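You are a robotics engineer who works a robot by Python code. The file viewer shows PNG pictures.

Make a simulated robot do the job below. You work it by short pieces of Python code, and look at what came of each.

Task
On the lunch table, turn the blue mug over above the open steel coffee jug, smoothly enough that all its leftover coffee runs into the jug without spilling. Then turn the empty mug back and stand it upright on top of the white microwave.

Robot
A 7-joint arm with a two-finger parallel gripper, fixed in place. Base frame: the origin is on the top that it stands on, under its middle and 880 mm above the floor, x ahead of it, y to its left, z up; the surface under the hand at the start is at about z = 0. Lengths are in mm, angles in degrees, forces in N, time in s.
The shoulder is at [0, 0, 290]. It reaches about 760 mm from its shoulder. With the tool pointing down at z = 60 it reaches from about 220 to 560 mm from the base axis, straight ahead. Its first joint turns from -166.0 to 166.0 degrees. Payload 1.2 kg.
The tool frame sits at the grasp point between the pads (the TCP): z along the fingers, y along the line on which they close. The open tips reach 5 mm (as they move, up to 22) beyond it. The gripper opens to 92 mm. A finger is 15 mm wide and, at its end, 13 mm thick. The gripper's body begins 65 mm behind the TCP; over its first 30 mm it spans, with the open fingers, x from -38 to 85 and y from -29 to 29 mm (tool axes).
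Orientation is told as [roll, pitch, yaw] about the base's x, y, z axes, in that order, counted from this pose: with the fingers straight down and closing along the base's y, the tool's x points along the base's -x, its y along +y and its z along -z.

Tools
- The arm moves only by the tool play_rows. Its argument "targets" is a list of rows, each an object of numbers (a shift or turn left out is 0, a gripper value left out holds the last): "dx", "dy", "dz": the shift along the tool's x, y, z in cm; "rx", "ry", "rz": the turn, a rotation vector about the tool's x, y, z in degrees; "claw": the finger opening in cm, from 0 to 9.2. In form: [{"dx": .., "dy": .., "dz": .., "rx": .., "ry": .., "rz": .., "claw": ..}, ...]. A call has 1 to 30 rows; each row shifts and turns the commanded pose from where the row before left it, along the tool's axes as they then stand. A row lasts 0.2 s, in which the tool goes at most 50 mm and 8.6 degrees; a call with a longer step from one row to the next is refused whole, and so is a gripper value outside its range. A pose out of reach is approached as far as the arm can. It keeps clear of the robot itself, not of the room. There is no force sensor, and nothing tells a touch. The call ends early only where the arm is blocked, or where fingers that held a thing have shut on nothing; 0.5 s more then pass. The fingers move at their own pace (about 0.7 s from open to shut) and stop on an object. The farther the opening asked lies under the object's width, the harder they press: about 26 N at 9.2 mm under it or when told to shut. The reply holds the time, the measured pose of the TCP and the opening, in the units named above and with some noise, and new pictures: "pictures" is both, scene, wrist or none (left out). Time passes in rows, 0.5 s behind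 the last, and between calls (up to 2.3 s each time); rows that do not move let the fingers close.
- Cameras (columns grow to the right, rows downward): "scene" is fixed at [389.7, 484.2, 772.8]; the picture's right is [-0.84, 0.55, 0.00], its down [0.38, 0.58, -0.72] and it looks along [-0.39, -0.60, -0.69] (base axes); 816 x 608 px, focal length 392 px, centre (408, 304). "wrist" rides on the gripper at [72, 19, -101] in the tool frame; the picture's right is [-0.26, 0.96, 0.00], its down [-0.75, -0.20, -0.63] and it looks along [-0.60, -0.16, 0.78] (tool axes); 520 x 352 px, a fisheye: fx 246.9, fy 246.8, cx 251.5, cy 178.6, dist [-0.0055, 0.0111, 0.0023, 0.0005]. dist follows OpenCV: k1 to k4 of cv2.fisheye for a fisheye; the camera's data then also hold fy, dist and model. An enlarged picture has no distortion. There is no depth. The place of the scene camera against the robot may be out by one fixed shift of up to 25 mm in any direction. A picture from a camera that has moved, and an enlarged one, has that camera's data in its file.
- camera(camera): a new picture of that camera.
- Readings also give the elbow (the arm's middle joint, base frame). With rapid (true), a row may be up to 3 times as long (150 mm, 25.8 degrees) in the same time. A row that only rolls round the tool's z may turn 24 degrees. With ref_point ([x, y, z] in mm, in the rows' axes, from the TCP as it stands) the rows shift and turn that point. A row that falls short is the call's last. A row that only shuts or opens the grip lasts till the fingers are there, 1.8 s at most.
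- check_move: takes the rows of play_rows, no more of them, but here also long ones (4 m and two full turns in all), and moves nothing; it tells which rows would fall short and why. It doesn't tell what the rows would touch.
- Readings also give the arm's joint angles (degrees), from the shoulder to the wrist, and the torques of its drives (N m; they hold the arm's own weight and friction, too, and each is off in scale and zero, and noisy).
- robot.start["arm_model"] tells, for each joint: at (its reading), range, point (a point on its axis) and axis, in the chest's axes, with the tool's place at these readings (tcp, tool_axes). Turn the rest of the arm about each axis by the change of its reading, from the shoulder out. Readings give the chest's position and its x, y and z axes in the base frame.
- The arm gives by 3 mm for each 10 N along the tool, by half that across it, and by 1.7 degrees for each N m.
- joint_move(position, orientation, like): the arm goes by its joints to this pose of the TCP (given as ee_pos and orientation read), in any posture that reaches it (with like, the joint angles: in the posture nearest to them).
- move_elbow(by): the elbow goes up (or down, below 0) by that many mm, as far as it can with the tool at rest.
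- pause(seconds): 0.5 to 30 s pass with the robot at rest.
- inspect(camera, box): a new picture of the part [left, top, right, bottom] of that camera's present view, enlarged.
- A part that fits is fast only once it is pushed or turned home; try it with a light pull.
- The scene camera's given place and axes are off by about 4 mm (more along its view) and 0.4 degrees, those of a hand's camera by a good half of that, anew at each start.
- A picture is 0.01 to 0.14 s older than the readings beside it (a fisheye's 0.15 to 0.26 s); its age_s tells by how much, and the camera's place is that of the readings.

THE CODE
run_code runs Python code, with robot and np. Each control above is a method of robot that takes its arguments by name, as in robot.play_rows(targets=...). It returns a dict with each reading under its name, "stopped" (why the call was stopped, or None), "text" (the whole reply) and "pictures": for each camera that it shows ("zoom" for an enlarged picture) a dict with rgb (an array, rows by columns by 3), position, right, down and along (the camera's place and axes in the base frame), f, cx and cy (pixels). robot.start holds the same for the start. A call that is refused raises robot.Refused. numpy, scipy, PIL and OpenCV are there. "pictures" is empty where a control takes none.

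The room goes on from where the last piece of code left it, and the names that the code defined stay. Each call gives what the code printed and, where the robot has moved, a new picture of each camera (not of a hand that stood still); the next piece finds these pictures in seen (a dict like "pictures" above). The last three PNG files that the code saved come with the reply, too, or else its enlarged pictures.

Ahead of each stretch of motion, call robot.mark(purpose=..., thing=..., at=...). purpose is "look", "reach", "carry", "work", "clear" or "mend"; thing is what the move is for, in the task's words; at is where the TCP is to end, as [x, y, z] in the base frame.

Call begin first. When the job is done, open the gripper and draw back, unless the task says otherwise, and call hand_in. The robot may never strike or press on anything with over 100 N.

Request:
begin()

```text
The code runs in /workdir/runs/start0.
time: 0.0
ee_pos: [277.4, -182.4, 450.2]
orientation: [-0.2, 0.0, 0.0]
grip_width: 92.1
joint angles: [34.0, 8.2, 0.7, 72.5, -1.9, 99.2, -31.4]
joint torques: [0.12, -4.74, -0.38, -3.53, -0.03, 0.04, 0.03]
elbow: [58.2, -40.6, 573.7]
chest position: [0.8, 1.4, 290.5]
chest axes: [[1.0, -0.0004, 0.0], [0.0004, 1.0, 0.0], [0.0, 0.0, 1.0]]
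at 0 s; pictures: scene, wrist
```

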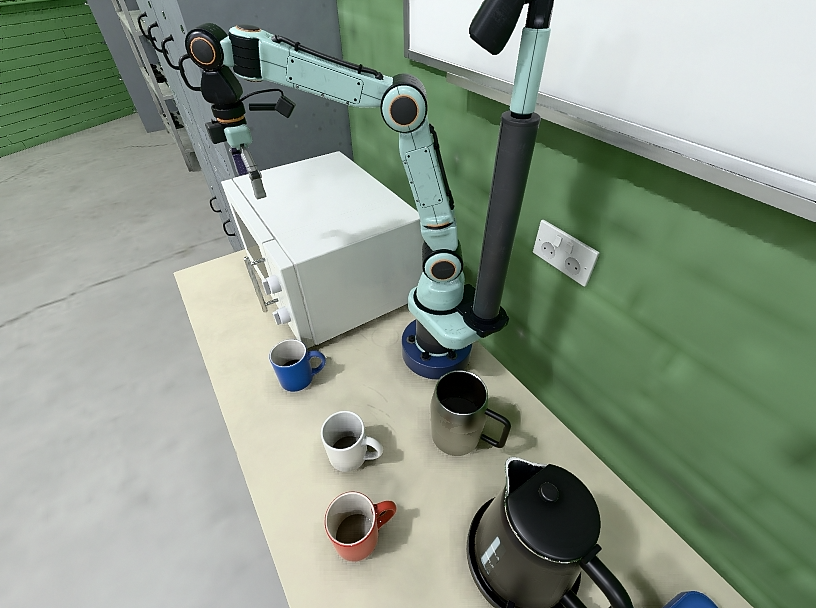

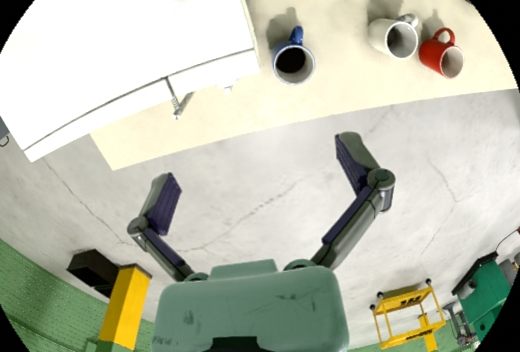

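```python
import json
s=robot.start
for k,v in s.items():
    if k!='pictures': print(k, v)
for c,p in s['pictures'].items():
    print(c,{k:v for k,v in p.items() if k!='rgb'})
z1=robot.inspect(camera='scene',box=[240,315,360,405])
z2=robot.inspect(camera='scene',box=[400,355,536,465])
z3=robot.inspect(camera='wrist',box=[250,10,340,100])
for z in (z1,z2,z3):
    print({k:(v if k!='rgb' else v.shape) for k,v in z['pictures']['zoom'].items()})
```

```text
stopped None
text time: 0.0
ee_pos: [277.4, -182.4, 450.2]
orientation: [-0.2, 0.0, 0.0]
grip_width: 92.1
joint angles: [34.0, 8.2, 0.7, 72.5, -1.9, 99.2, -31.4]
joint torques: [0.12, -4.74, -0.38, -3.53, -0.03, 0.04, 0.03]
elbow: [58.2, -40.6, 573.7]
chest position: [0.8, 1.4, 290.5]
chest axes: [[1.0, -0.0004, 0.0], [0.0004, 1.0, 0.0], [0.0, 0.0, 1.0]]
time 0.0
ee_pos [277.4, -182.4, 450.2]
orientation [-0.2, 0.0, 0.0]
grip_width 92.1
joint angles [34.0, 8.2, 0.7, 72.5, -1.9, 99.2, -31.4]
joint torques [0.12, -4.74, -0.38, -3.53, -0.03, 0.04, 0.03]
elbow [58.2, -40.6, 573.7]
chest position [0.8, 1.4, 290.5]
chest axes [[1.0, -0.0004, 0.0], [0.0004, 1.0, 0.0], [0.0, 0.0, 1.0]]
arm_model {'at': [33.98, 8.18, 0.75, 72.52, -1.87, 99.24, -31.39], 'range': [[-164.0, 164.0], [-84.0, 118.0], [-147.0, 147.0], [2.0, 147.0], [-84.0, 84.0], [-115.0, 115.0], [-172.0, 172.0]], 'point': [[0.0, 0.0, -100.0], [0.0, 0.0, 0.0], [10.3, -6.9, 86.2], [59.0, -39.3, 282.8], [233.2, -153.6, 347.3], [278.7, -181.4, 356.0], [278.6, -181.6, 286.0]], 'axis': [[0.0, 0.0, -1.0], [0.559, 0.8292, 0.0], [0.118, -0.0795, 0.9898], [0.5482, 0.8363, 0.0019], [0.1361, -0.087, -0.9869], [0.521, 0.8535, -0.0034], [-0.0009, -0.0035, -1.0]], 'slides': [False, False, False, False, False, False, False], 'tcp': [278.5, -182.1, 160.0], 'tool_axes': [[-1.0, 0.0002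, 0.0009], [0.0002, 1.0, -0.0035], [-0.0009, -0.0035, -1.0]]}
scene {'position': array([389.7, 484.2, 772.8]), 'right': array([-0.8368,  0.5475,  0.    ]), 'down': array([ 0.3801,  0.5811, -0.7196]), 'along': array([-0.394 , -0.6022, -0.6944]), 'f': 392.4, 'cx': 408.0, 'cy': 304.0, 'age_s': 0.08}
wrist {'position': array([ 206.8, -163.6,  549.8]), 'right': array([ 0.2622,  0.965 , -0.0031]), 'down': array([ 0.7541, -0.2029,  0.6247]), 'along': array([ 0.6022, -0.166 , -0.781 ]), 'f': 246.9, 'cx': 251.5, 'cy': 178.6, 'fy': 246.8, 'dist': array([-0.0055,  0.0111,  0.0023,  0.0005]), 'model': 'fisheye', 'age_s': 0.156}
{'position': array([389.7, 484.2, 772.8]), 'right': array([-0.8368,  0.5475,  0.    ]), 'down': array([ 0.3801,  0.5811, -0.7196]), 'along': array([-0.394 , -0.6022, -0.6944]), 'f': 2650.7, 'cx': 1137.6, 'cy': -74.3, 'age_s': 0.08, 'rgb': (608, 816, 3)}
{'position': array([389.7, 484.2, 772.8]), 'right': array([-0.8368,  0.5475,  0.    ]), 'down': array([ 0.3801,  0.5811, -0.7196]), 'along': array([-0.394 , -0.6022, -0.6944]), 'f': 2168.8, 'cx': 76.4, 'cy': -281.9, 'age_s': 0.08, 'rgb': (608, 816, 3)}
{'position': array([ 206.8, -163.6,  549.8]), 'right': array([ 0.2622,  0.965 , -0.0031]), 'down': array([ 0.7541, -0.2029,  0.6247]), 'along': array([ 0.6022, -0.166 , -0.781 ]), 'f': 982.3, 'cx': 42.0, 'cy': 844.0, 'age_s': 0.156, 'rgb': (520, 520, 3)}
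at 0 s; pictures: 002_zoom.png, 003_zoom.png, 004_zoom.png
```

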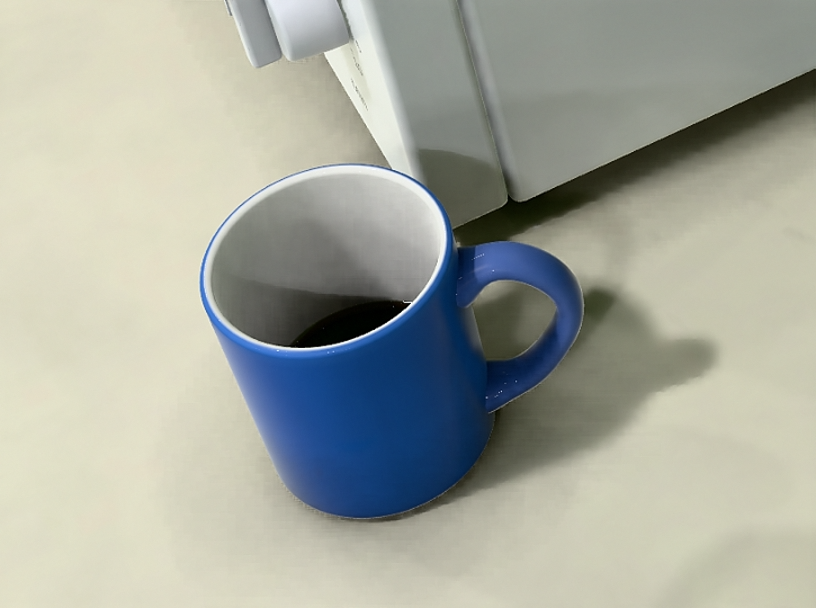

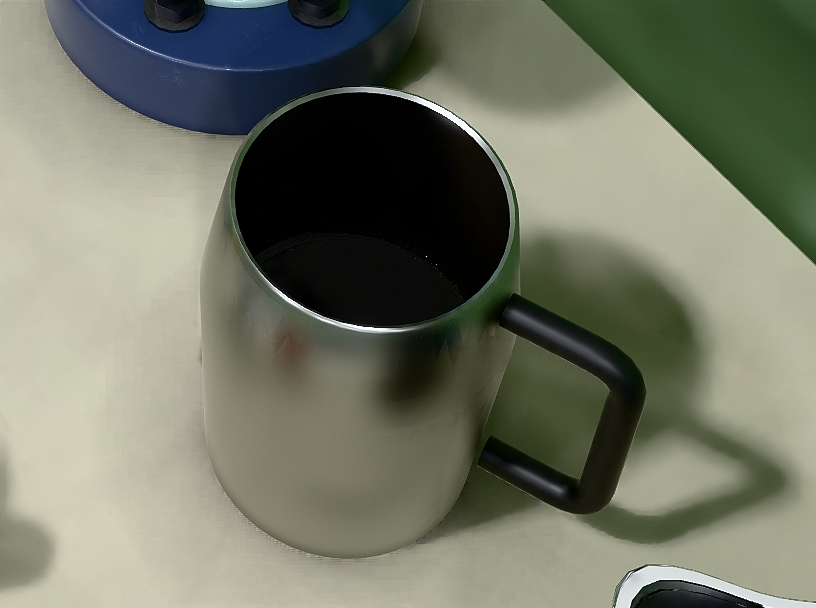

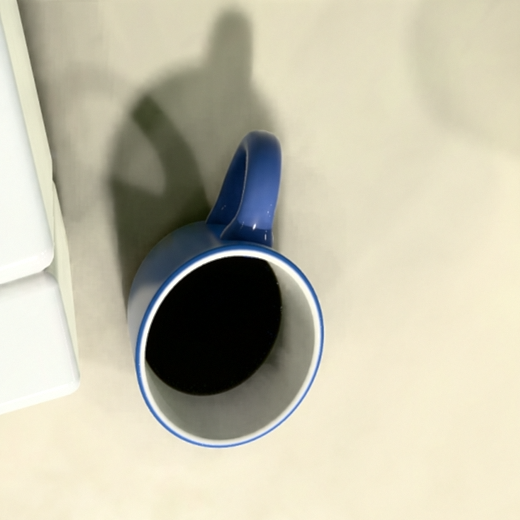

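```python
import cv2
from PIL import Image
from scipy.optimize import least_squares
from scipy.spatial.transform import Rotation as Rot
Z1,Z2,Z3=[z['pictures']['zoom'] for z in (z1,z2,z3)]
S0=s['pictures']['scene'];W0=s['pictures']['wrist']
def ray(c,u,v):
    if c.get('model')=='fisheye':
        K=np.array([[c['f'],0,c['cx']],[0,c['fy'],c['cy']],[0,0,1]])
        p=cv2.fisheye.undistortPoints(np.array([[[u,v]]],float),K,np.array(c['dist'],float))[0,0]
        x,y=p
    else:
        x=(u-c['cx'])/c['f'];y=(v-c['cy'])/c['f']
    d=x*np.array(c['right'])+y*np.array(c['down'])+np.array(c['along'])
    return d/np.linalg.norm(d)
def proj(c,P,sh=np.zeros(3)):
    P=np.atleast_2d(P)-(np.array(c['position'])+sh)
    q=np.stack([P@c['right'],P@c['down'],P@c['along']],1)
    if c.get('model')=='fisheye':
        r=np.hypot(q[:,0],q[:,1]);th=np.arctan2(r,q[:,2]);k=c['dist']
        td=th*(1+k[0]*th**2+k[1]*th**4+k[2]*th**6+k[3]*th**8)
        return np.stack([c['cx']+c['f']*td*q[:,0]/r,c['cy']+c['fy']*td*q[:,1]/r],1)
    return np.stack([c['cx']+c['f']*q[:,0]/q[:,2],c['cy']+c['f']*q[:,1]/q[:,2]],1)
def onz(c,u,v,z,sh=np.zeros(3)):
    d=ray(c,u,v);o=np.array(c['position'])+sh
    return o+d*(z-o[2])/d[2]
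def tri(obs):
    A=np.zeros((3,3));b=np.zeros(3)
    for c,u,v,sh in obs:
        d=ray(c,u,v);M=np.eye(3)-np.outer(d,d);A+=M;b+=M@(c['position']+sh)
    P=np.linalg.solve(A,b)
    return P,[np.linalg.norm(np.cross(P-c['position']-sh,ray(c,u,v))) for c,u,v,sh in obs]
O=np.zeros(3)
print(tri([(Z1,327,257,O),(Z3,230,345,O)]))
Z4=robot.inspect(camera='scene',box=[385,300,500,386])['pictures']['zoom']
Z5=robot.inspect(camera='scene',box=[200,130,480,360])['pictures']['zoom']
Z6=robot.inspect(camera='wrist',box=[355,0,485,95])['pictures']['zoom']
```

```text
(array([ 314.31044501, -113.23394702,  101.82341663]), [np.float64(2.340942438942275), np.float64(2.340942438942102)])
at 0 s; pictures: 005_zoom.png, 006_zoom.png, 007_zoom.png
```

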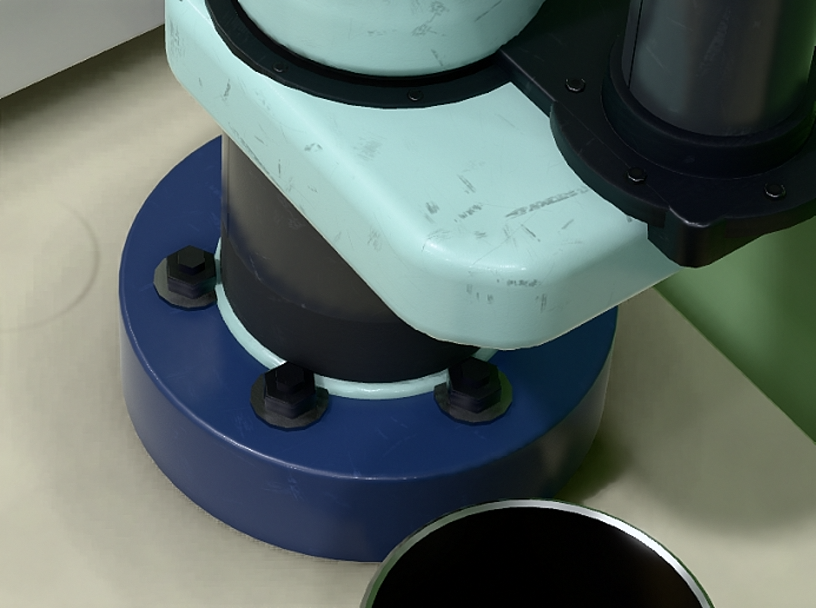

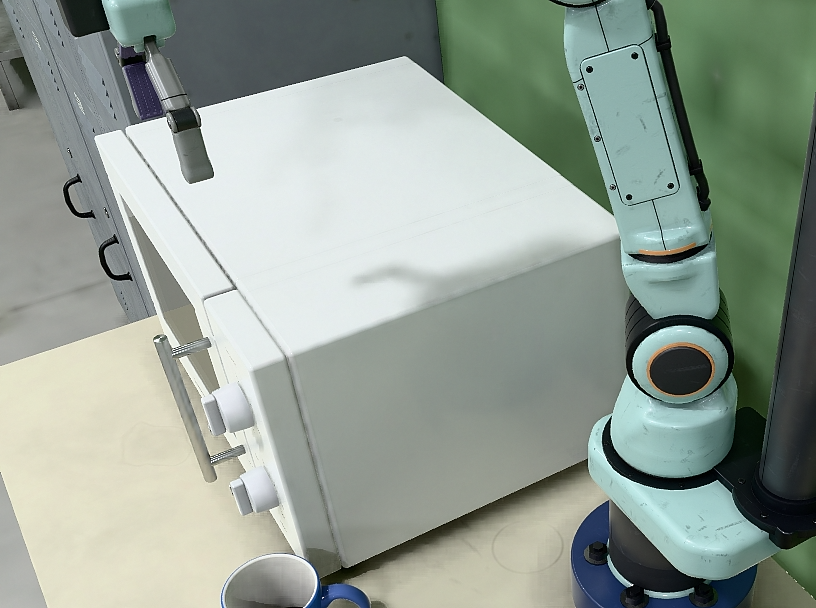

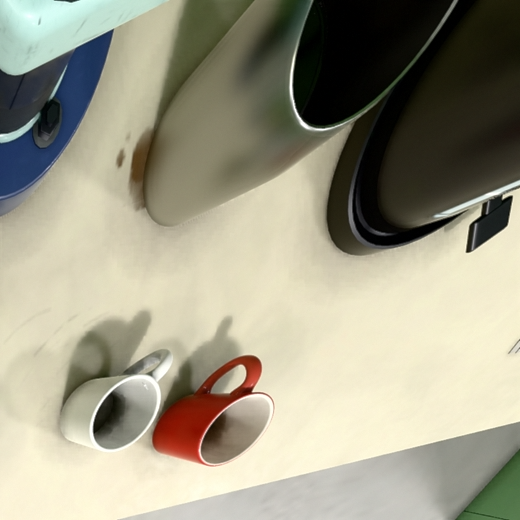

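```python
def circ(cx,cy,z,r,n=720):
    t=np.linspace(0,2*np.pi,n);return np.stack([cx+r*np.cos(t),cy+r*np.sin(t),np.full(n,z)],1)
def cres(c,pts,C,sh):
    q=proj(c,C,sh);out=[]
    a=q[:-1];b=q[1:];ab=b-a
    for p in np.array(pts,float):
        t=np.clip(((p-a)*ab).sum(1)/(ab*ab).sum(1),0,1);d=np.linalg.norm(a+ab*t[:,None]-p,axis=1);i=d.argmin()
        sg=np.sign(ab[i,0]*(p-a[i])[1]-ab[i,1]*(p-a[i])[0])
        out.append(sg*d[i]/c['f']*np.linalg.norm(C.mean(0)-c['position']))
    return np.array(out)
def save(c,name,crop=None,k=2,curves=[],sh=O,grid=0):
    im=c['rgb'].copy()
    x0,y0=0,0
    if crop: x0,y0,x1,y1=crop; im=im[y0:y1,x0:x1]
    im=cv2.resize(im,None,fx=k,fy=k,interpolation=cv2.INTER_CUBIC)
    for C in curves:
        q=(proj(c,C,sh)-[x0,y0]+0.5)*k-0.5
        if len(q)==1: cv2.circle(im,tuple(int(a) for a in q[0]),3,(255,0,0),1)
        else: cv2.polylines(im,[np.round(q*16).astype(np.int32)],False,(255,0,0),1,cv2.LINE_AA,4)
    Image.fromarray(im).save(name)
print({k:v for k,v in Z6.items() if k!='rgb'})
Z7=robot.inspect(camera='scene',box=[300,400,420,570])['pictures']['zoom']
Z8=robot.inspect(camera='wrist',box=[150,20,280,130])['pictures']['zoom']
Z9=robot.inspect(camera='scene',box=[180,80,320,210])['pictures']['zoom']
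```

```text
{'position': array([ 206.8, -163.6,  549.8]), 'right': array([ 0.2622,  0.965 , -0.0031]), 'down': array([ 0.7541, -0.2029,  0.6247]), 'along': array([ 0.6022, -0.166 , -0.781 ]), 'f': 294.1, 'cx': -110.9, 'cy': 630.5, 'age_s': 0.156}
at 0 s; pictures: 008_zoom.png, 009_zoom.png, 010_zoom.png
```

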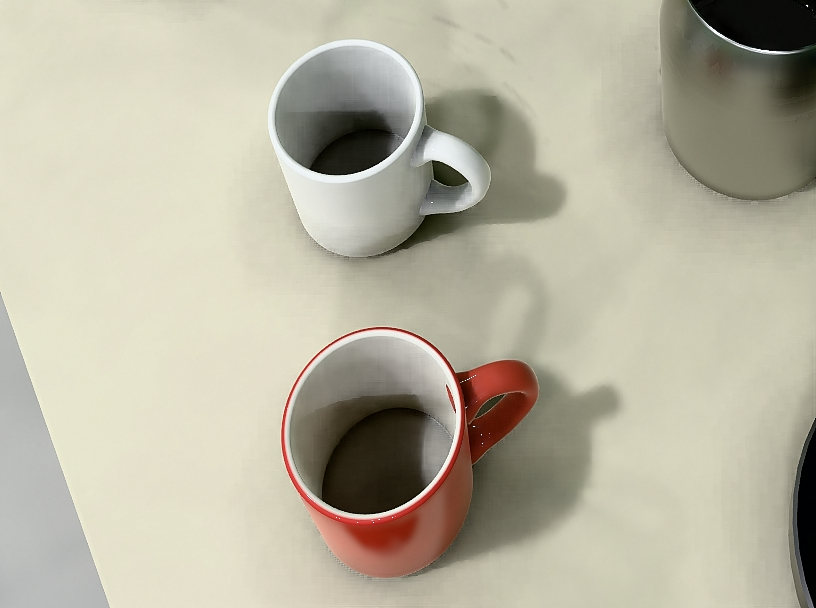

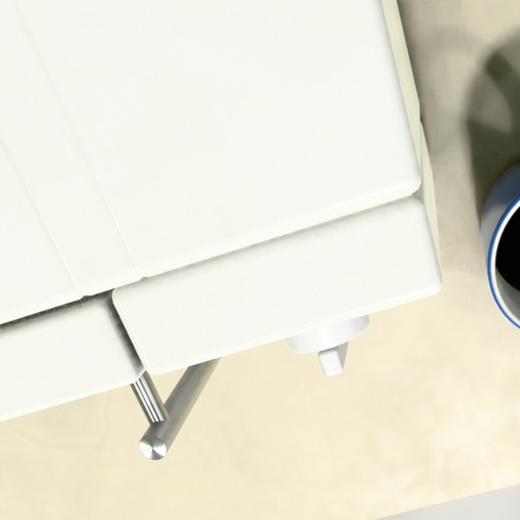

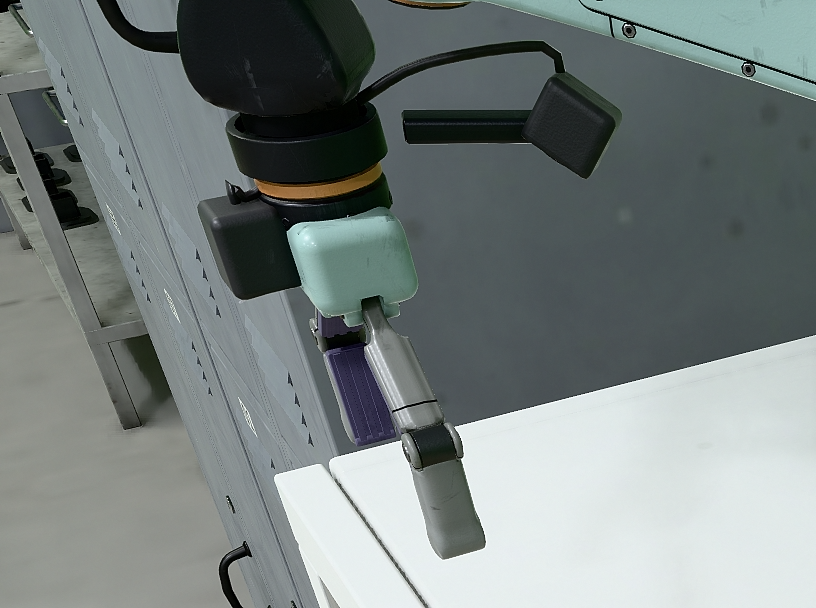

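```python
from scipy.ndimage import map_coordinates
def radial(c,u0,v0,fn,rmin,rmax,n=36):
    im=c['rgb'].astype(float);F=fn(im);out=[]
    for t in np.linspace(0,2*np.pi,n,endpoint=False):
        r=np.arange(rmin,rmax,0.25);u=u0+r*np.cos(t);v=v0+r*np.sin(t)
        g=map_coordinates(F,[v,u],order=1);i=np.nonzero(g>0)[0]
        if len(i): out.append((u[i[0]],v[i[0]]))
    return np.array(out)
blue=lambda im: im[...,2]-im[...,0]-40
red=lambda im: im[...,0]-im[...,1]-70
b1=radial(Z1,327,257,blue,60,160);b3=radial(Z3,230,345,blue,60,130)
r7=radial(Z7,374,424,red,80,110);r6=radial(Z6,237,429,red,15,60)
print(len(b1),len(b3),len(r7),len(r6))
w7=[(271,122),(283,81),(315,51),(355,42),(395,54),(418,84),(421,112),(409,146),(377,172),(335,180),(296,168),(277,146)]
w6=[(91,432),(98,406),(116,383),(138,375),(155,381),(160,398),(153,422),(134,444),(111,451),(96,445)]
j2=[(233,195),(243,152),(272,117),(314,95),(360,89),(410,96),(460,121),(497,160),(514,213),(506,258),(477,297),(430,323),(380,330),(330,322),(283,296),(248,255)]
j6=[(310,0),(301,30),(294,65),(292,92),(297,117),(309,128),(325,129),(350,121),(380,100),(410,68),(440,28),(457,0)]
baseTop=[(119,290),(125,245),(146,201),(182,162),(220,137),(130,345),(165,398),(220,443),(290,471),(365,479),(440,472),(510,448),(570,405),(605,355),(617,315)]
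baseBot=[(130,420),(150,460),(185,498),(240,533),(300,554),(370,561),(560,492),(590,450)]
mugBot=[(290,488),(310,506),(335,515),(365,518),(400,513),(435,497),(465,474),(485,447)]
jugBot=[(210,460),(228,495),(260,528),(300,549),(350,558),(400,548),(440,524)]
pairs=[((Z5,252,370),(Z8,441,290)),((Z5,203,299),(Z8,147,374)),((Z5,160,339),(Z8,153,447)),((Z5,236,289),(Z8,108,292)),((Z5,289,357),(Z8,420,194))]
def rotcam(c,rv):
    R=Rot.from_rotvec(np.radians(rv)).as_matrix();d=dict(c)
    for k in('right','down','along'): d[k]=R@c[k]
    return d
def res(p):
    sh=p[:3];rs=p[3:6];shw=p[6:9];rw=p[9:12]
    S=lambda c:rotcam(c,rs);W=lambda c:rotcam(c,rw)
    o=[sh/15,rs/0.3,shw/2,rw/0.2]
    for i,(cs,ps,cw,pw) in enumerate([(Z1,b1,Z3,b3),(Z7,r7,Z6,r6),(Z7,w7,Z6,w6),(Z2,j2,Z6,j6)]):
        C=circ(*p[12+4*i:16+4*i],n=120)
        o+=[cres(S(cs),ps,C,sh)*np.sqrt(12/len(ps))*2,cres(W(cw),pw,C,shw)*np.sqrt(12/len(pw))*(2 if i==0 else 0.5)]
    o+=[cres(S(Z4),baseTop,circ(0,0,p[28],p[29]-1,120),sh)*1.5,cres(S(Z4),baseBot,circ(0,0,0,p[29],120),sh)*1.5]
    o+=[cres(S(Z1),mugBot,circ(p[12],p[13],1.5,p[30],120),sh),cres(S(Z2),jugBot,circ(p[24],p[25],2,p[31],120),sh)]
    for a,b in pairs:
        o.append([tri([(S(a[0]),a[1],a[2],sh),(W(b[0]),b[1],b[2],shw)])[1][0]])
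    return np.concatenate(o)
print(onz(Z7,374,424,95),onz(Z7,346,110,95),onz(Z2,373,209,170))
p0=np.r_[np.zeros(12),314,-113,100,38,*onz(Z7,374,424,95),40,*onz(Z7,346,110,95),40,*onz(Z2,373,209,170),45,40,80,38,50]
sol=least_squares(res,p0,loss='soft_l1');p=sol.x
np.set_printoptions(precision=2,suppress=True,linewidth=160)
print(p[:12]);print(p[12:28].reshape(4,4));print(p[28:]);print(sol.cost)
sd=np.sqrt(np.diag(np.linalg.inv(sol.jac.T@sol.jac)));print(sd)
SH=p[:3];RS=p[3:6];SHW=p[6:9];RW=p[9:12]
for a,b in pairs: print(tri([(rotcam(a[0],RS),a[1],a[2],SH),(rotcam(b[0],RW),b[1],b[2],SHW)]))
```

```text
28 36 36 16
[350.13147144 256.95994491  95.        ] [293.27055344 114.4064877   95.        ] [ 92.68408197 205.89450512 170.        ]
[  2.58   2.94 -19.92  -0.6   -0.16   0.11  -2.54   1.48   1.4    0.04   0.09  -0.05]
[[ 318.4  -112.09   93.91   37.86]
 [ 355.51  256.33   93.25   38.15]
 [ 299.78  117.35   92.57   38.38]
 [  94.55  198.24  148.31   46.23]]
[42.42 84.89 37.1  50.31]
37.974943731891805
[3.85 4.04 4.03 0.22 0.18 0.19 1.97 1.97 2.53 0.17 0.19 0.17 1.74 1.74 1.57 0.22 2.13 1.91 1.94 0.25 1.73 1.51 1.81 0.27 1.28 1.36 1.81 0.34 0.9  0.53 1.06
 0.99]
(array([ 273.16, -171.34,  262.69]), [np.float64(1.132140980765724), np.float64(1.1321409807656602)])
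(array([ 273.61, -279.38,  265.15]), [np.float64(0.32497251355763357), np.float64(0.32497251355754636)])
(array([ 312.96, -308.7 ,  222.55]), [np.float64(0.08754000935230062), np.float64(0.087540009352288)])
(array([ 245.66, -279.86,  264.12]), [np.float64(0.4787206550667944), np.float64(0.4787206550669013)])
(array([ 243.96, -170.92,  262.66]), [np.float64(1.2688171555998713), np.float64(1.2688171555998513)])
at 0 s; pictures: none, as the robot has not moved
```

```python
def SC(c):
    d=rotcam(c,RS);d['position']=np.array(c['position'])+SH;return d
def WC(c):
    d=rotcam(c,RW);d['position']=np.array(c['position'])+SHW;return d
MUG=np.array([318.4,-112.1]);JUG=np.array([94.6,198.2])
print('mw',[onz(SC(Z5),u,v,263.5) for u,v in[(95,137),(406,56),(612,215),(619,237),(252,370),(450,297)]])
print('table',[onz(SC(S0),u,v,0) for u,v in[(174,273),(288,606),(484,345),(745,606)]])
print('kettle base',[onz(SC(S0),u,v,15) for u,v in[(468,548),(475,515),(492,498),(475,585),(490,606),(581,580)]])
for z in(200,220,240):print('kettle lid',z,onz(SC(S0),549,492,z+15),onz(SC(S0),510,460,z),onz(SC(S0),553,513,z))
for z in(150,170,190):print('mast',onz(SC(S0),486,313,z))
# coffee level
cof=[(146,350),(152,372),(172,390),(200,395),(232,387),(260,364),(277,335),(282,300),(275,270)]
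f=least_squares(lambda q:np.r_[cres(WC(Z3),cof,circ(*MUG,q[0],q[1],120),O),cres(SC(Z1),[(292,344),(315,323),(345,308),(375,301),(402,300)],circ(*MUG,q[0],q[1],120),O)],[35,35]);print('coffee',f.x,f.fun)
outer1=[(200,283),(212,242),(243,203),(290,176),(355,163),(410,176),(445,210)]
outer3=[(135,365),(143,405),(175,437),(215,447),(260,437),(300,405),(321,360),(323,320),(310,278),(280,251)]
f=least_squares(lambda q:np.r_[cres(WC(Z3),outer3,circ(*MUG,93,q[0],120),O),cres(SC(Z1),outer1,circ(*MUG,93,q[0],120),O)],[39]);print('outer',f.x,f.fun)
for (u,v,z) in[(248,238,82),(256,200,82),(263,160,72),(262,131,55),(262,131,45)]:
    P=onz(WC(Z3),u,v,z);d=P[:2]-MUG;print('handle',P,np.degrees(np.arctan2(d[1],d[0])),np.linalg.norm(d))
def handle(a,w):
    t=np.linspace(-np.pi/2,np.pi/2,30);r=39+34*np.cos(t);z=51+32*np.sin(t);a=np.radians(a)
    return np.stack([MUG[0]+r*np.cos(a)-w*np.sin(a),MUG[1]+r*np.sin(a)+w*np.cos(a),z],1)
cv=[circ(*MUG,93,39.3),circ(*MUG,1,38),handle(160,6),handle(160,-6)]
save(SC(Z1),'a.png',k=1,curves=cv);save(WC(Z3),'b.png',k=2,curves=cv)
save(SC(Z2),'c.png',k=1,curves=[circ(*JUG,148.3,46.2),circ(*JUG,2,52),circ(*JUG,110,54)])
```

```text
mw [array([ 273.52, -629.16,  263.5 ]), array([ -81.5 , -634.91,  263.5 ]), array([ -80.47, -205.33,  263.5 ]), array([ -64.58, -170.76,  263.5 ]), array([ 272.39, -169.52,  263.5 ]), array([ 102.88, -171.72,  263.5 ])]
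table [array([ 486.6 , -690.83,    0.  ]), array([488.15, 284.32,   0.  ]), array([-112.12,   50.46,    0.  ]), array([-98.54, 667.62,   0.  ])]
kettle base [array([209.78, 377.4 ,  15.  ]), array([167.41, 344.88,  15.  ]), array([123.61, 339.81,  15.  ]), array([232.91, 422.59,  15.  ]), array([231.02, 455.1 ,  15.  ]), array([ 90.09, 508.21,  15.  ])]
kettle lid 200 [128.55 415.22 215.  ] [134.09 351.62 200.  ] [137.05 434.49 200.  ]
kettle lid 220 [138.36 417.89 235.  ] [143.43 356.52 220.  ] [146.28 436.39 220.  ]
kettle lid 240 [148.17 420.56 255.  ] [152.77 361.42 240.  ] [155.51 438.3  240.  ]
mast [-75.47  70.73 150.  ]
mast [-59.95  84.54 170.  ]
mast [-44.44  98.36 190.  ]
coffee [27.55 33.97] [-2.37  0.39  0.75 -0.56 -0.89 -0.79  0.18  0.95  1.91 -0.56 -0.    0.14  0.15  0.4 ]
outer [39.9] [ 0.1   1.42  0.29 -0.79 -0.7   0.05  0.07 -0.01  1.12  0.96 -0.65 -1.04 -0.39 -0.41 -0.19 -0.49 -0.54]
handle [280.73 -96.93  82.  ] 158.0665936592877 40.604319853611955
handle [268.53 -92.05  82.  ] 158.10118849857733 53.7511382038173
handle [257.16 -86.08  72.  ] 156.97691517025268 66.54216276154798
handle [249.16 -82.53  55.  ] 156.87249617581773 75.29317199061596
handle [250.06 -80.92  45.  ] 155.47600768524006 75.11341632369843
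at 0 s; pictures: a.png, b.png, c.png
```

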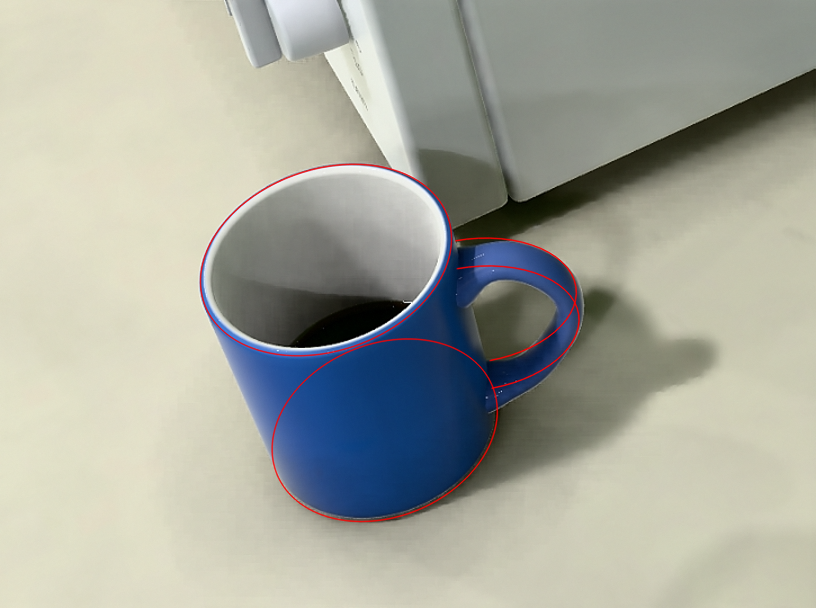

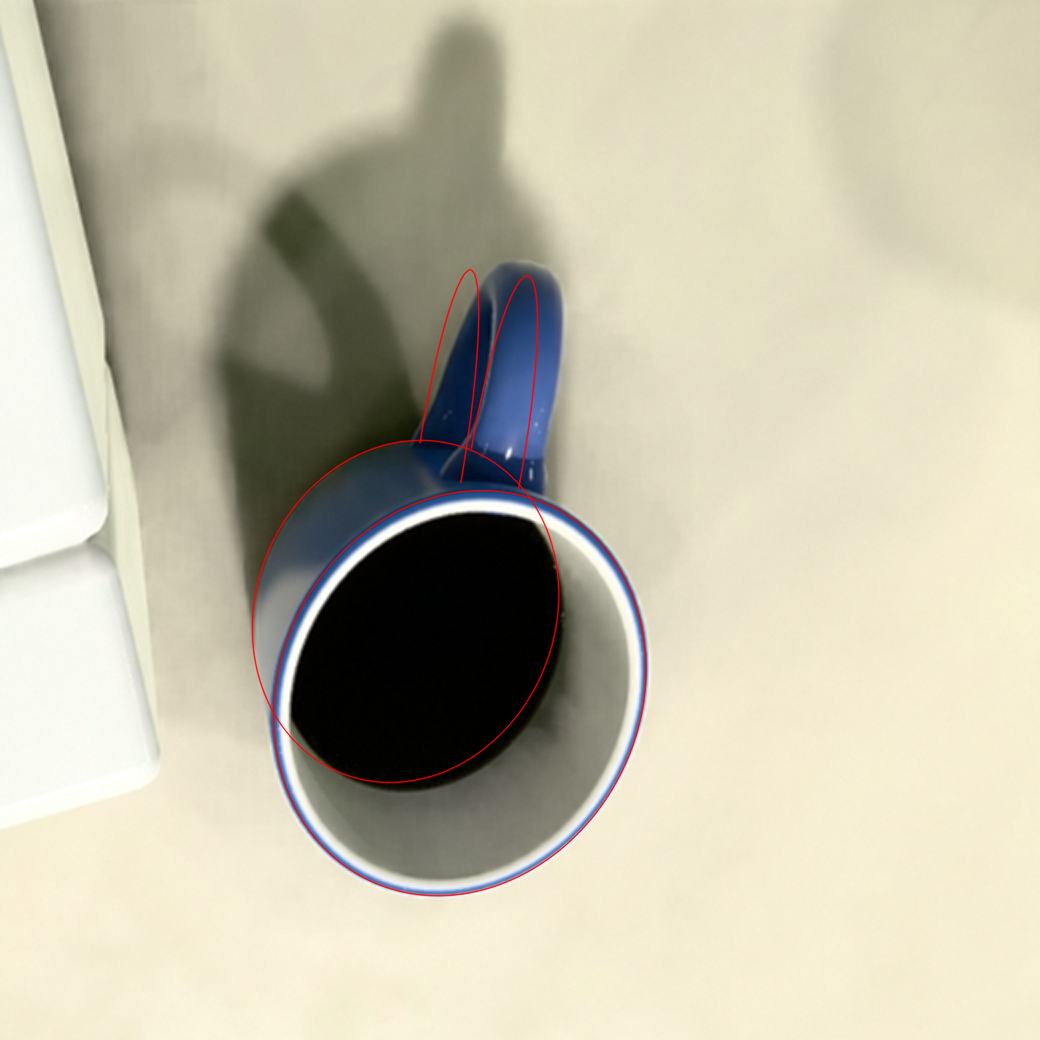

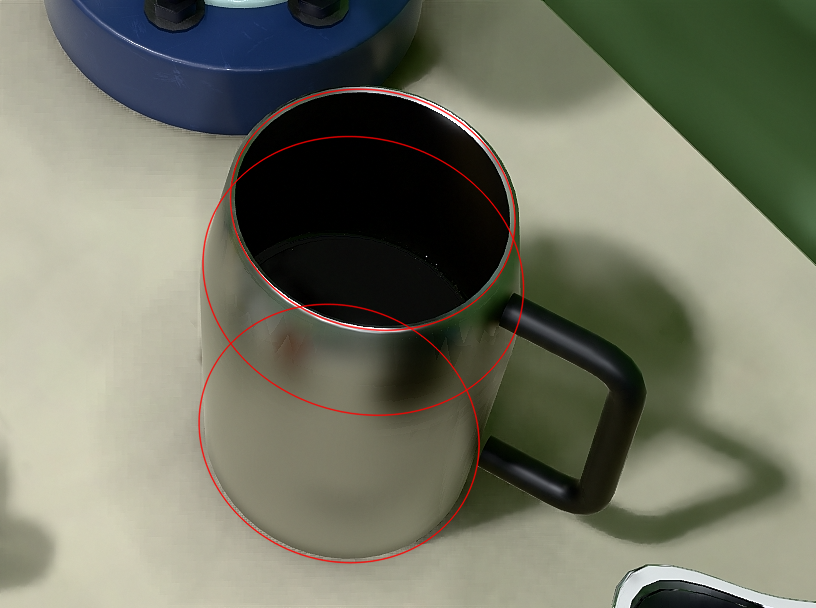

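```python
AM=s['arm_model'];Q0=np.array(AM['at']);RNG=np.array(AM['range']);PT=np.array(AM['point'],float)+[0,0,290];AX=np.array(AM['axis'],float);AX/=np.linalg.norm(AX,axis=1)[:,None]
TCP0=np.array(AM['tcp'])+[0,0,290];RT0=Rot.from_matrix(np.array(AM['tool_axes']).T).as_matrix()
KK=[np.array([[0,-a[2],a[1]],[a[2],0,-a[0]],[-a[1],a[0],0]]) for a in AX];KK2=[k@k for k in KK];I3=np.eye(3)
def fk(q):
    R=I3;t=np.zeros(3);ps=[];ax=[]
    d=np.radians(np.array(q)-Q0)
    for i in range(7):
        pi=R@PT[i]+t;ps.append(pi);ax.append(R@AX[i])
        R=R@(I3+np.sin(d[i])*KK[i]+(1-np.cos(d[i]))*KK2[i]);t=pi-R@PT[i]
    return R@TCP0+t,R@RT0,np.array(ps),np.array(ax)
def rlog(R):
    v=np.array([R[2,1]-R[1,2],R[0,2]-R[2,0],R[1,0]-R[0,1]])/2;sn=np.linalg.norm(v);a=np.arctan2(sn,(np.trace(R)-1)/2)
    return v*(a/sn) if sn>1e-9 else v
MID=RNG.mean(1);HALF=(RNG[:,1]-RNG[:,0])/2
def ik(P,R,q,it=60,null=0.0):
    q=np.array(q,float)
    for k in range(it):
        p,r,ps,ax=fk(q);e=np.r_[(P-p)/250,rlog(R@r.T)]
        if np.linalg.norm(e)<2e-4 and (null==0 or k>it-10):break
        J=np.vstack([np.cross(ax,p-ps).T/250,ax.T]);w=np.ones(7)
        g=-null*((q-MID)/HALF)**7/HALF*100 if k<it-10 else np.zeros(7)
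        for _ in range(3):
            Jw=J*w;Ji=Jw.T@np.linalg.inv(Jw@Jw.T+1e-4*np.eye(6))
            dq=np.degrees(Ji@e+w*(g-Ji@(Jw@g)));m=np.abs(dq).max()
            if m>15:dq*=15/m
            bad=((q<=RNG[:,0])&(dq<0))|((q>=RNG[:,1])&(dq>0))
            if not bad.any():break
            w[bad]=0
        q=np.clip(q+dq,RNG[:,0],RNG[:,1])
    p,r,_,_=fk(q)
    return q,np.linalg.norm(P-p)+np.degrees(np.linalg.norm(rlog(R@r.T)))*3
def toolR(head,alpha,up=True):
    h=np.radians(head);a=np.radians(alpha)
    z=np.array([np.cos(h)*np.cos(a),np.sin(h)*np.cos(a),-np.sin(a)]);x=np.array([np.cos(h)*np.sin(a),np.sin(h)*np.sin(a),np.cos(a)])
    if not up:x=-x
    return np.stack([x,np.cross(z,x),z],1)
def marg(q):return np.minimum(q-RNG[:,0],RNG[:,1]-q).min()
rng=np.random.default_rng(0)
import time;t0=time.time()
for head in(-175,-160,-150,-85,-45,-22,-5):
  for al in(15,25,35,45):
    for up in(True,False):
        R=toolR(head,al,up);P=np.r_[MUG,55];sols=[]
        for k in range(6):
            q=np.array([rng.uniform(-60,60),rng.uniform(30,80),rng.uniform(-60,60),rng.uniform(60,120),0,rng.uniform(-90,90),rng.uniform(-150,150)])
            q,e=ik(P,R,q,50,0.1)
            if e<1 and fk(q)[2][3][2]>200:sols.append(q)
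        if sols:
            q=max(sols,key=marg);print(head,al,up,q.round(0),round(marg(q)),fk(q)[2][3].round(0))
print(time.time()-t0)
```

```text
-175 25 True [ -1.  85. -25.  52.  17. 109. -41.] 6 [292.  -5. 289.]
-175 25 False [ -3.  87. -28.  51.  24. 110. 130.] 5 [291.   1. 281.]
-175 35 True [  7.  75. -16.  62. -34.  97.  12.] 18 [284. -43. 338.]
-175 35 False [ -3.  80. -21.  59.  48. 100. 111.] 15 [291.   3. 311.]
-175 45 True [  2.  70. -27.  72. -46.  81.  16.] 34 [280. -23. 366.]
-175 45 False [  4.  66.  -9.  75.  22.  81. 143.] 29 [276. -26. 379.]
-160 15 True [-11.  92. -38.  51.   9. 111. -47.] 4 [287.  37. 257.]
-160 15 False [-12.  94. -41.  50.  17. 112. 123.] 3 [285.  42. 248.]
-160 25 True [-11.  84. -32.  61.  19.  99. -52.] 16 [288.  42. 297.]
-160 25 False [-11.  84. -32.  61.  21. 100. 126.] 15 [288.  42. 295.]
-160 35 True [ -8.  73. -28.  72.  -6.  87. -27.] 28 [285.  28. 347.]
-160 35 False [ -8.  75. -22.  70.  27.  87. 125.] 28 [286.  31. 340.]
-160 45 True [ -9.  68. -33.  81. -22.  75. -16.] 40 [277.  30. 377.]
-160 45 False [ -12.   76.  -50.   72.  -69.   69. -163.] 9 [285.  37. 341.]
-150 15 True [-16.  89. -40.  59.  -6. 102. -36.] 13 [284.  64. 272.]
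-150 15 False [-20.  95. -45.  56.  29. 104. 107.] 11 [277.  79. 244.]
-150 25 True [-17.  82. -35.  68.   7.  91. -46.] 24 [283.  69. 309.]
-150 25 False [  -6.   83.  -31.   57.  -63.  100. -157.] 15 [291.  13. 301.]
-150 35 True [-12.  74. -21.  74.  39.  80. -69.] 35 [282.  50. 344.]
-150 35 False [-11.  75. -17.  71.  55.  79.  98.] 29 [285.  44. 335.]
-150 45 True [ -6.  64. -12.  84.  33.  68. -60.] 47 [273.  23. 390.]
-150 45 False [ -8.  64. -16.  85.  27.  69. 124.] 46 [272.  29. 390.]
-85 15 True [-47.  80. -30. 111.  38.  28. -72.] 36 [207. 204. 315.]
-85 15 False [-41.  77. -22. 110.  48.  26. 105.] 36 [225. 182. 327.]
-85 25 True [-31.  67. -13. 115.  51.  18. -79.] 32 [243. 138. 375.]
-85 25 False [-34.  68. -17. 115.  47.  19. 102.] 32 [236. 151. 371.]
-85 35 True [-37.  63. -26. 120.  30.  16. -79.] 27 [224. 153. 398.]
-85 35 False [-17.  59.  -0. 118.  55.  11.  95.] 29 [252.  78. 413.]
-85 45 True [-21.  53. -11. 122.  36.  11. -87.] 25 [236.  82. 441.]
-85 45 False [ -8.  53.   5. 121.  49.   9.  90.] 26 [246.  39. 442.]
-45 15 True [-49.  89. -22. 136.  59. -23. -51.] 11 [198. 213. 266.]
-45 15 False [-49.  89. -22. 136.  60. -23. 129.] 11 [200. 211. 267.]
-45 25 True [-50.  82. -29. 140.  44. -32. -63.] 7 [199. 213. 304.]
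-45 25 False [-38.  77. -17. 140.  60. -33. 116.] 7 [235. 169. 329.]
-45 35 True [-22.  63.  -9. 142.  55. -38. -85.] 5 [254.  96. 396.]
-45 35 False [-23.  63. -10. 142.  54. -38.  95.] 5 [252. 101. 396.]
-45 45 True [  -6.   51.    0.  142.   43.  -36. -110.] 5 [243.  24. 450.]
-45 45 False [ 12.  54.  22. 142.  60. -36.  69.] 5 [247. -42. 440.]
-22 15 True [ -29.   97.  -47.  142.  -77. -113.  172.] 0 [259. 120. 233.]
-22 15 False [  27.   75.    8.  143.    2. -112.   -6.] 3 [ 258. -128.  336.]
-22 25 True [ 45.  71.  26. 146.  14. -97. 166.] 1 [ 209. -192.  359.]
-22 25 False [ 15.  66.  -5. 146. -17. -97. -10.] 1 [266. -76. 381.]
-22 45 True [  -2.   50.  -21.  146.   -8.  -58. -169.] 1 [241.  -4. 454.]
-22 45 False [  5.  49. -12. 146.  -1. -58.  12.] 1 [236. -27. 459.]
-5 15 True [ 94. 103.  27. 141. -64. -34.  34.] 6 [  -8. -277.  200.]
-5 25 True [ -22.   88.  -43.  144.    0. -106. -132.] 3 [276.  92. 279.]
-5 25 False [ -27.   93.  -48.  144.   -8. -106.   48.] 3 [267. 113. 256.]
-5 35 True [ -39.  101.  -55.  146.   13. -100.  -94.] 1 [234. 157. 216.]
-5 35 False [ -36.   97.  -52.  146.   20. -100.   85.] 1 [246. 147. 237.]
-5 45 True [ 28.  51. -12. 145. -46. -49. 126.] 2 [ 213. -120.  449.]
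-5 45 False [ 63.  56.  31. 145.  -9. -49. -53.] 2 [ 128. -221.  431.]
3.453869104385376
at 0 s; pictures: none, as the robot has not moved
```

```python
RD=np.diag([-1.,1,-1])
def poseof(r):return np.array(r['ee_pos'],float),Rot.from_euler('xyz',r['orientation'],degrees=True).as_matrix()@RD
P0,R0=poseof(s)
def boxl(lo,hi):
    c=np.array([[x,y,z] for x in(lo[0],hi[0]) for y in(lo[1],hi[1]) for z in(lo[2],hi[2])],float)
    return c[[0,1,3,2,0,4,5,1,5,7,3,7,6,2,6,4]]
T=lambda X:np.atleast_2d(X)@R0.T+P0
cv=[T([72,19,-101]),T([0,0,0]),T(boxl([-7.5,46,-30],[7.5,59,5])),T(boxl([-7.5,-59,-30],[7.5,-46,5])),T(boxl([-18,-29,-105],[18,29,-75]))]
save(SC(Z9),'a.png',k=1,curves=cv)
def onplane(c,u,v,P,n):
    d=ray(c,u,v);o=np.array(c['position']);return o+d*((P-o)@n)/(d@n)
for nm,u,v,y in[('cam',572,125,28),('cam',588,178,40),('cam',622,115,40),('cam',560,72,20),('cam',523,137,20),('rod',403,128,10),('cable',545,45,25),('motor',200,203,0),('motor',240,298,20),('palm',300,232,29),('palm',402,218,29),('palm',415,295,29),('palm',325,315,29),('knuckle',433,443,60),('tip',465,550,55),('ring',228,128,0),('ring',384,135,0)]:
    print(nm,R0.T@(onplane(SC(Z9),u,v,T([0,y,0])[0],R0[:,1])-P0))
for nm,u,v,x in[('tipR',335,135,7.5),('tipRo',357,133,7.5),('knR',381,178,9),('knRo',394,178,9),('baseR',320,262,7),('tipL',170,173,7.5),('tipLo',152,181,7.5),('knL',137,224,9),('knLo',127,228,9),('baseL',190,277,7),('palm',160,287,16),('palm',330,266,16),('nose',213,265,10),('nose',274,259,10)]:
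    print(nm,R0.T@(onplane(W0,u,v,T([x,0,0])[0],R0[:,0])-P0))
def rows_from(P,R,poses,claw=None):
    rows=[]
    for P2,R2 in poses:
        d=R.T@(P2-P)/10;rv=np.degrees(rlog(R.T@R2))
        rows.append(dict(dx=float(d[0]),dy=float(d[1]),dz=float(d[2]),rx=float(rv[0]),ry=float(rv[1]),rz=float(rv[2])));P,R=P2,R2
    if claw is not None:rows[0]['claw']=claw
    return rows
RG=toolR(200,25)
r=robot.check_move(targets=rows_from(P0,R0,[(np.r_[MUG+[30,11],170],RG),(np.r_[MUG,50],RG)]))
print(r)
```

```text
cam [  76.87   28.   -109.67]
cam [ 74.91  40.   -96.85]
cam [  90.17   40.   -113.44]
cam [  78.95   20.   -123.35]
cam [  62.39   20.   -106.47]
rod [  27.76   10.   -112.68]
cable [  74.47   25.   -133.11]
motor [-37.35  -0.   -99.28]
motor [-37.7   20.   -76.08]
palm [-15.42  29.   -94.62]
palm [ 15.97  29.   -92.64]
palm [ 13.37  29.   -68.75]
palm [-15.78  29.   -68.74]
knuckle [ -0.13  60.   -33.52]
tip [ 1.15 55.    7.72]
ring [ -22.16   -0.   -118.77]
ring [  23.44   -0.   -108.75]
tipR [ 7.5  43.25  2.31]
tipRo [ 7.5  54.03  0.15]
knR [  9.    50.89 -35.52]
knRo [  9.    55.69 -37.09]
baseR [  7.    21.72 -62.55]
tipL [  7.5  -43.98   1.95]
tipLo [  7.5  -54.65  -1.45]
knL [  9.   -50.36 -34.56]
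knLo [  9.   -55.71 -36.11]
baseL [  7.   -19.53 -61.62]
palm [ 16.   -23.67 -69.87]
palm [ 16.    23.49 -69.53]
nose [ 10.   -10.31 -59.73]
nose [ 10.     8.75 -60.53]
{'stopped': None, 'text': 'every row is in reach', 'every row is in reach': '', 'pictures': {}}
at 0 s; pictures: scene, wrist, a.png
```

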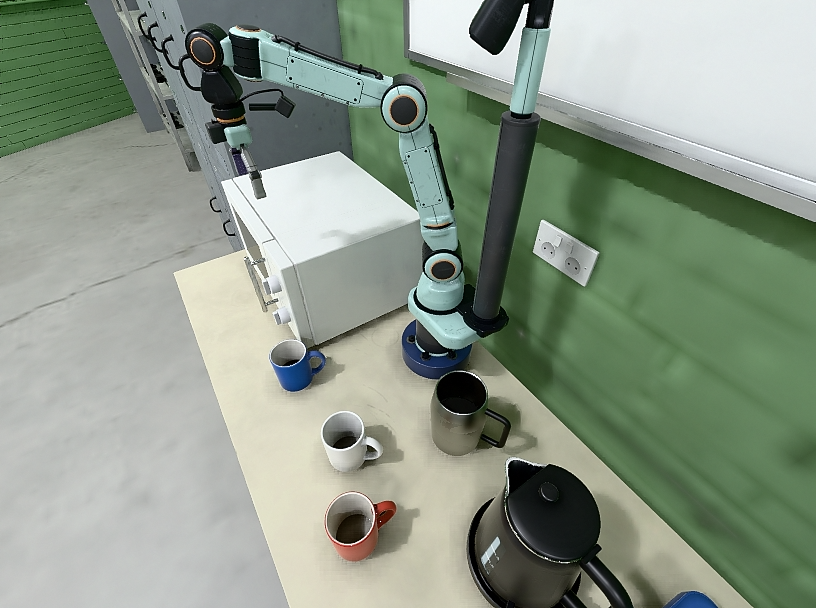

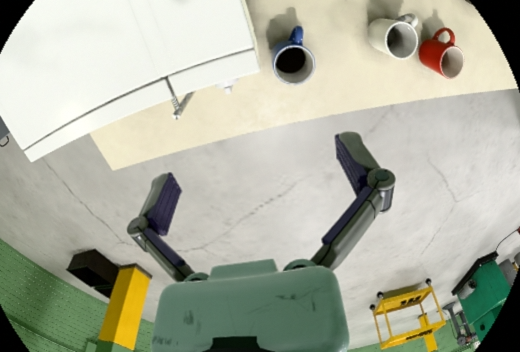

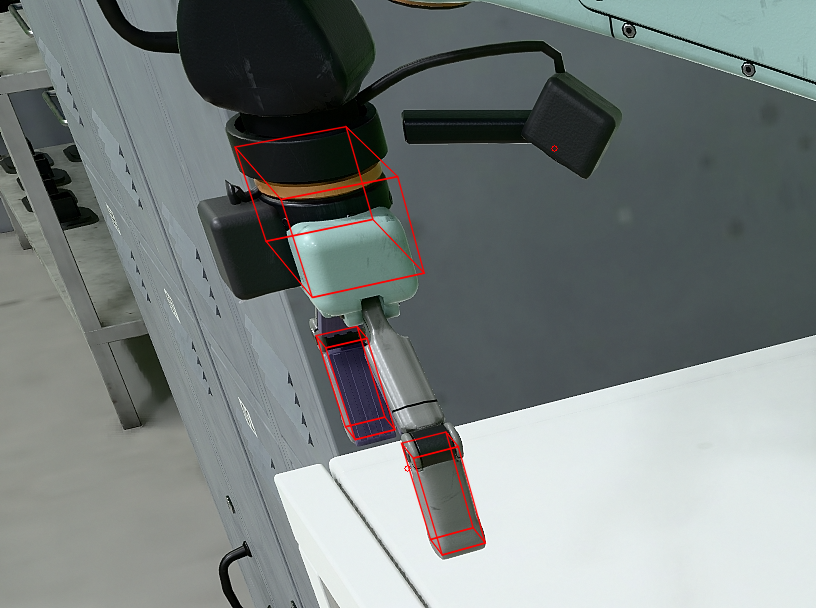

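```python
# height of the base ring (on the base axis) and the mast bracket
f=least_squares(lambda q:cres(SC(Z4),[(208,10),(235,50),(280,82),(340,103),(400,108),(460,101),(505,85)],circ(0,0,q[0],q[1],120),O),[170,50]);print('ring',f.x)
zb=f.x[0];print('bracket',[onz(SC(Z4),u,v,zb) for u,v in[(175,45),(410,255),(500,285),(560,268),(645,225)]],'mast',onz(SC(Z4),720,105,zb+8))
for u,v,z in[(515,312,120),(625,375,120)]:print('jug handle',onz(SC(Z2),u,v,z))
f=least_squares(lambda q:cres(SC(S0),[(468,548),(475,515),(492,498),(475,585),(490,606),(581,580)],circ(q[0],q[1],10,q[2],120),O),[140,430,90]);print('kettle',f.x)
for z in(180,200,220,240):print(z,onz(SC(S0),553,513,z),onz(SC(S0),510,459,z))
def cylsd(X,c,r,z0,z1):
    a=np.hypot(X[:,0]-c[0],X[:,1]-c[1])-r;b=np.maximum(X[:,2]-z1,z0-X[:,2])
    return np.hypot(np.maximum(a,0),np.maximum(b,0))+np.minimum(np.maximum(a,b),0)
def boxsd(X,lo,hi):
    d=np.maximum(np.array(lo)-X,X-np.array(hi));return np.linalg.norm(np.maximum(d,0),axis=1)+np.minimum(d.max(1),0)
Zk=robot.inspect(camera='scene',box=[420,370,720,608])['pictures']['zoom']
```

```text
ring [181.59  55.91]
bracket [array([ 69.38, -10.94, 181.59]), array([ 61.18,  94.42, 181.59]), array([ 47.32, 116.67, 181.59]), array([ 29.85, 120.86, 181.59]), array([  0.16, 121.46, 181.59])] mast [-42.3  102.8  189.59]
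jug handle [ 67.65 243.3  120.  ]
jug handle [ 53.46 279.88 120.  ]
kettle [138.88 431.95  92.55]
180 [127.82 432.58 180.  ] [123.68 345.59 180.  ]
200 [137.05 434.49 200.  ] [133.06 350.53 200.  ]
220 [146.28 436.39 220.  ] [142.43 355.48 220.  ]
240 [155.51 438.3  240.  ] [151.81 360.42 240.  ]
at 0 s; pictures: 013_zoom.png
```

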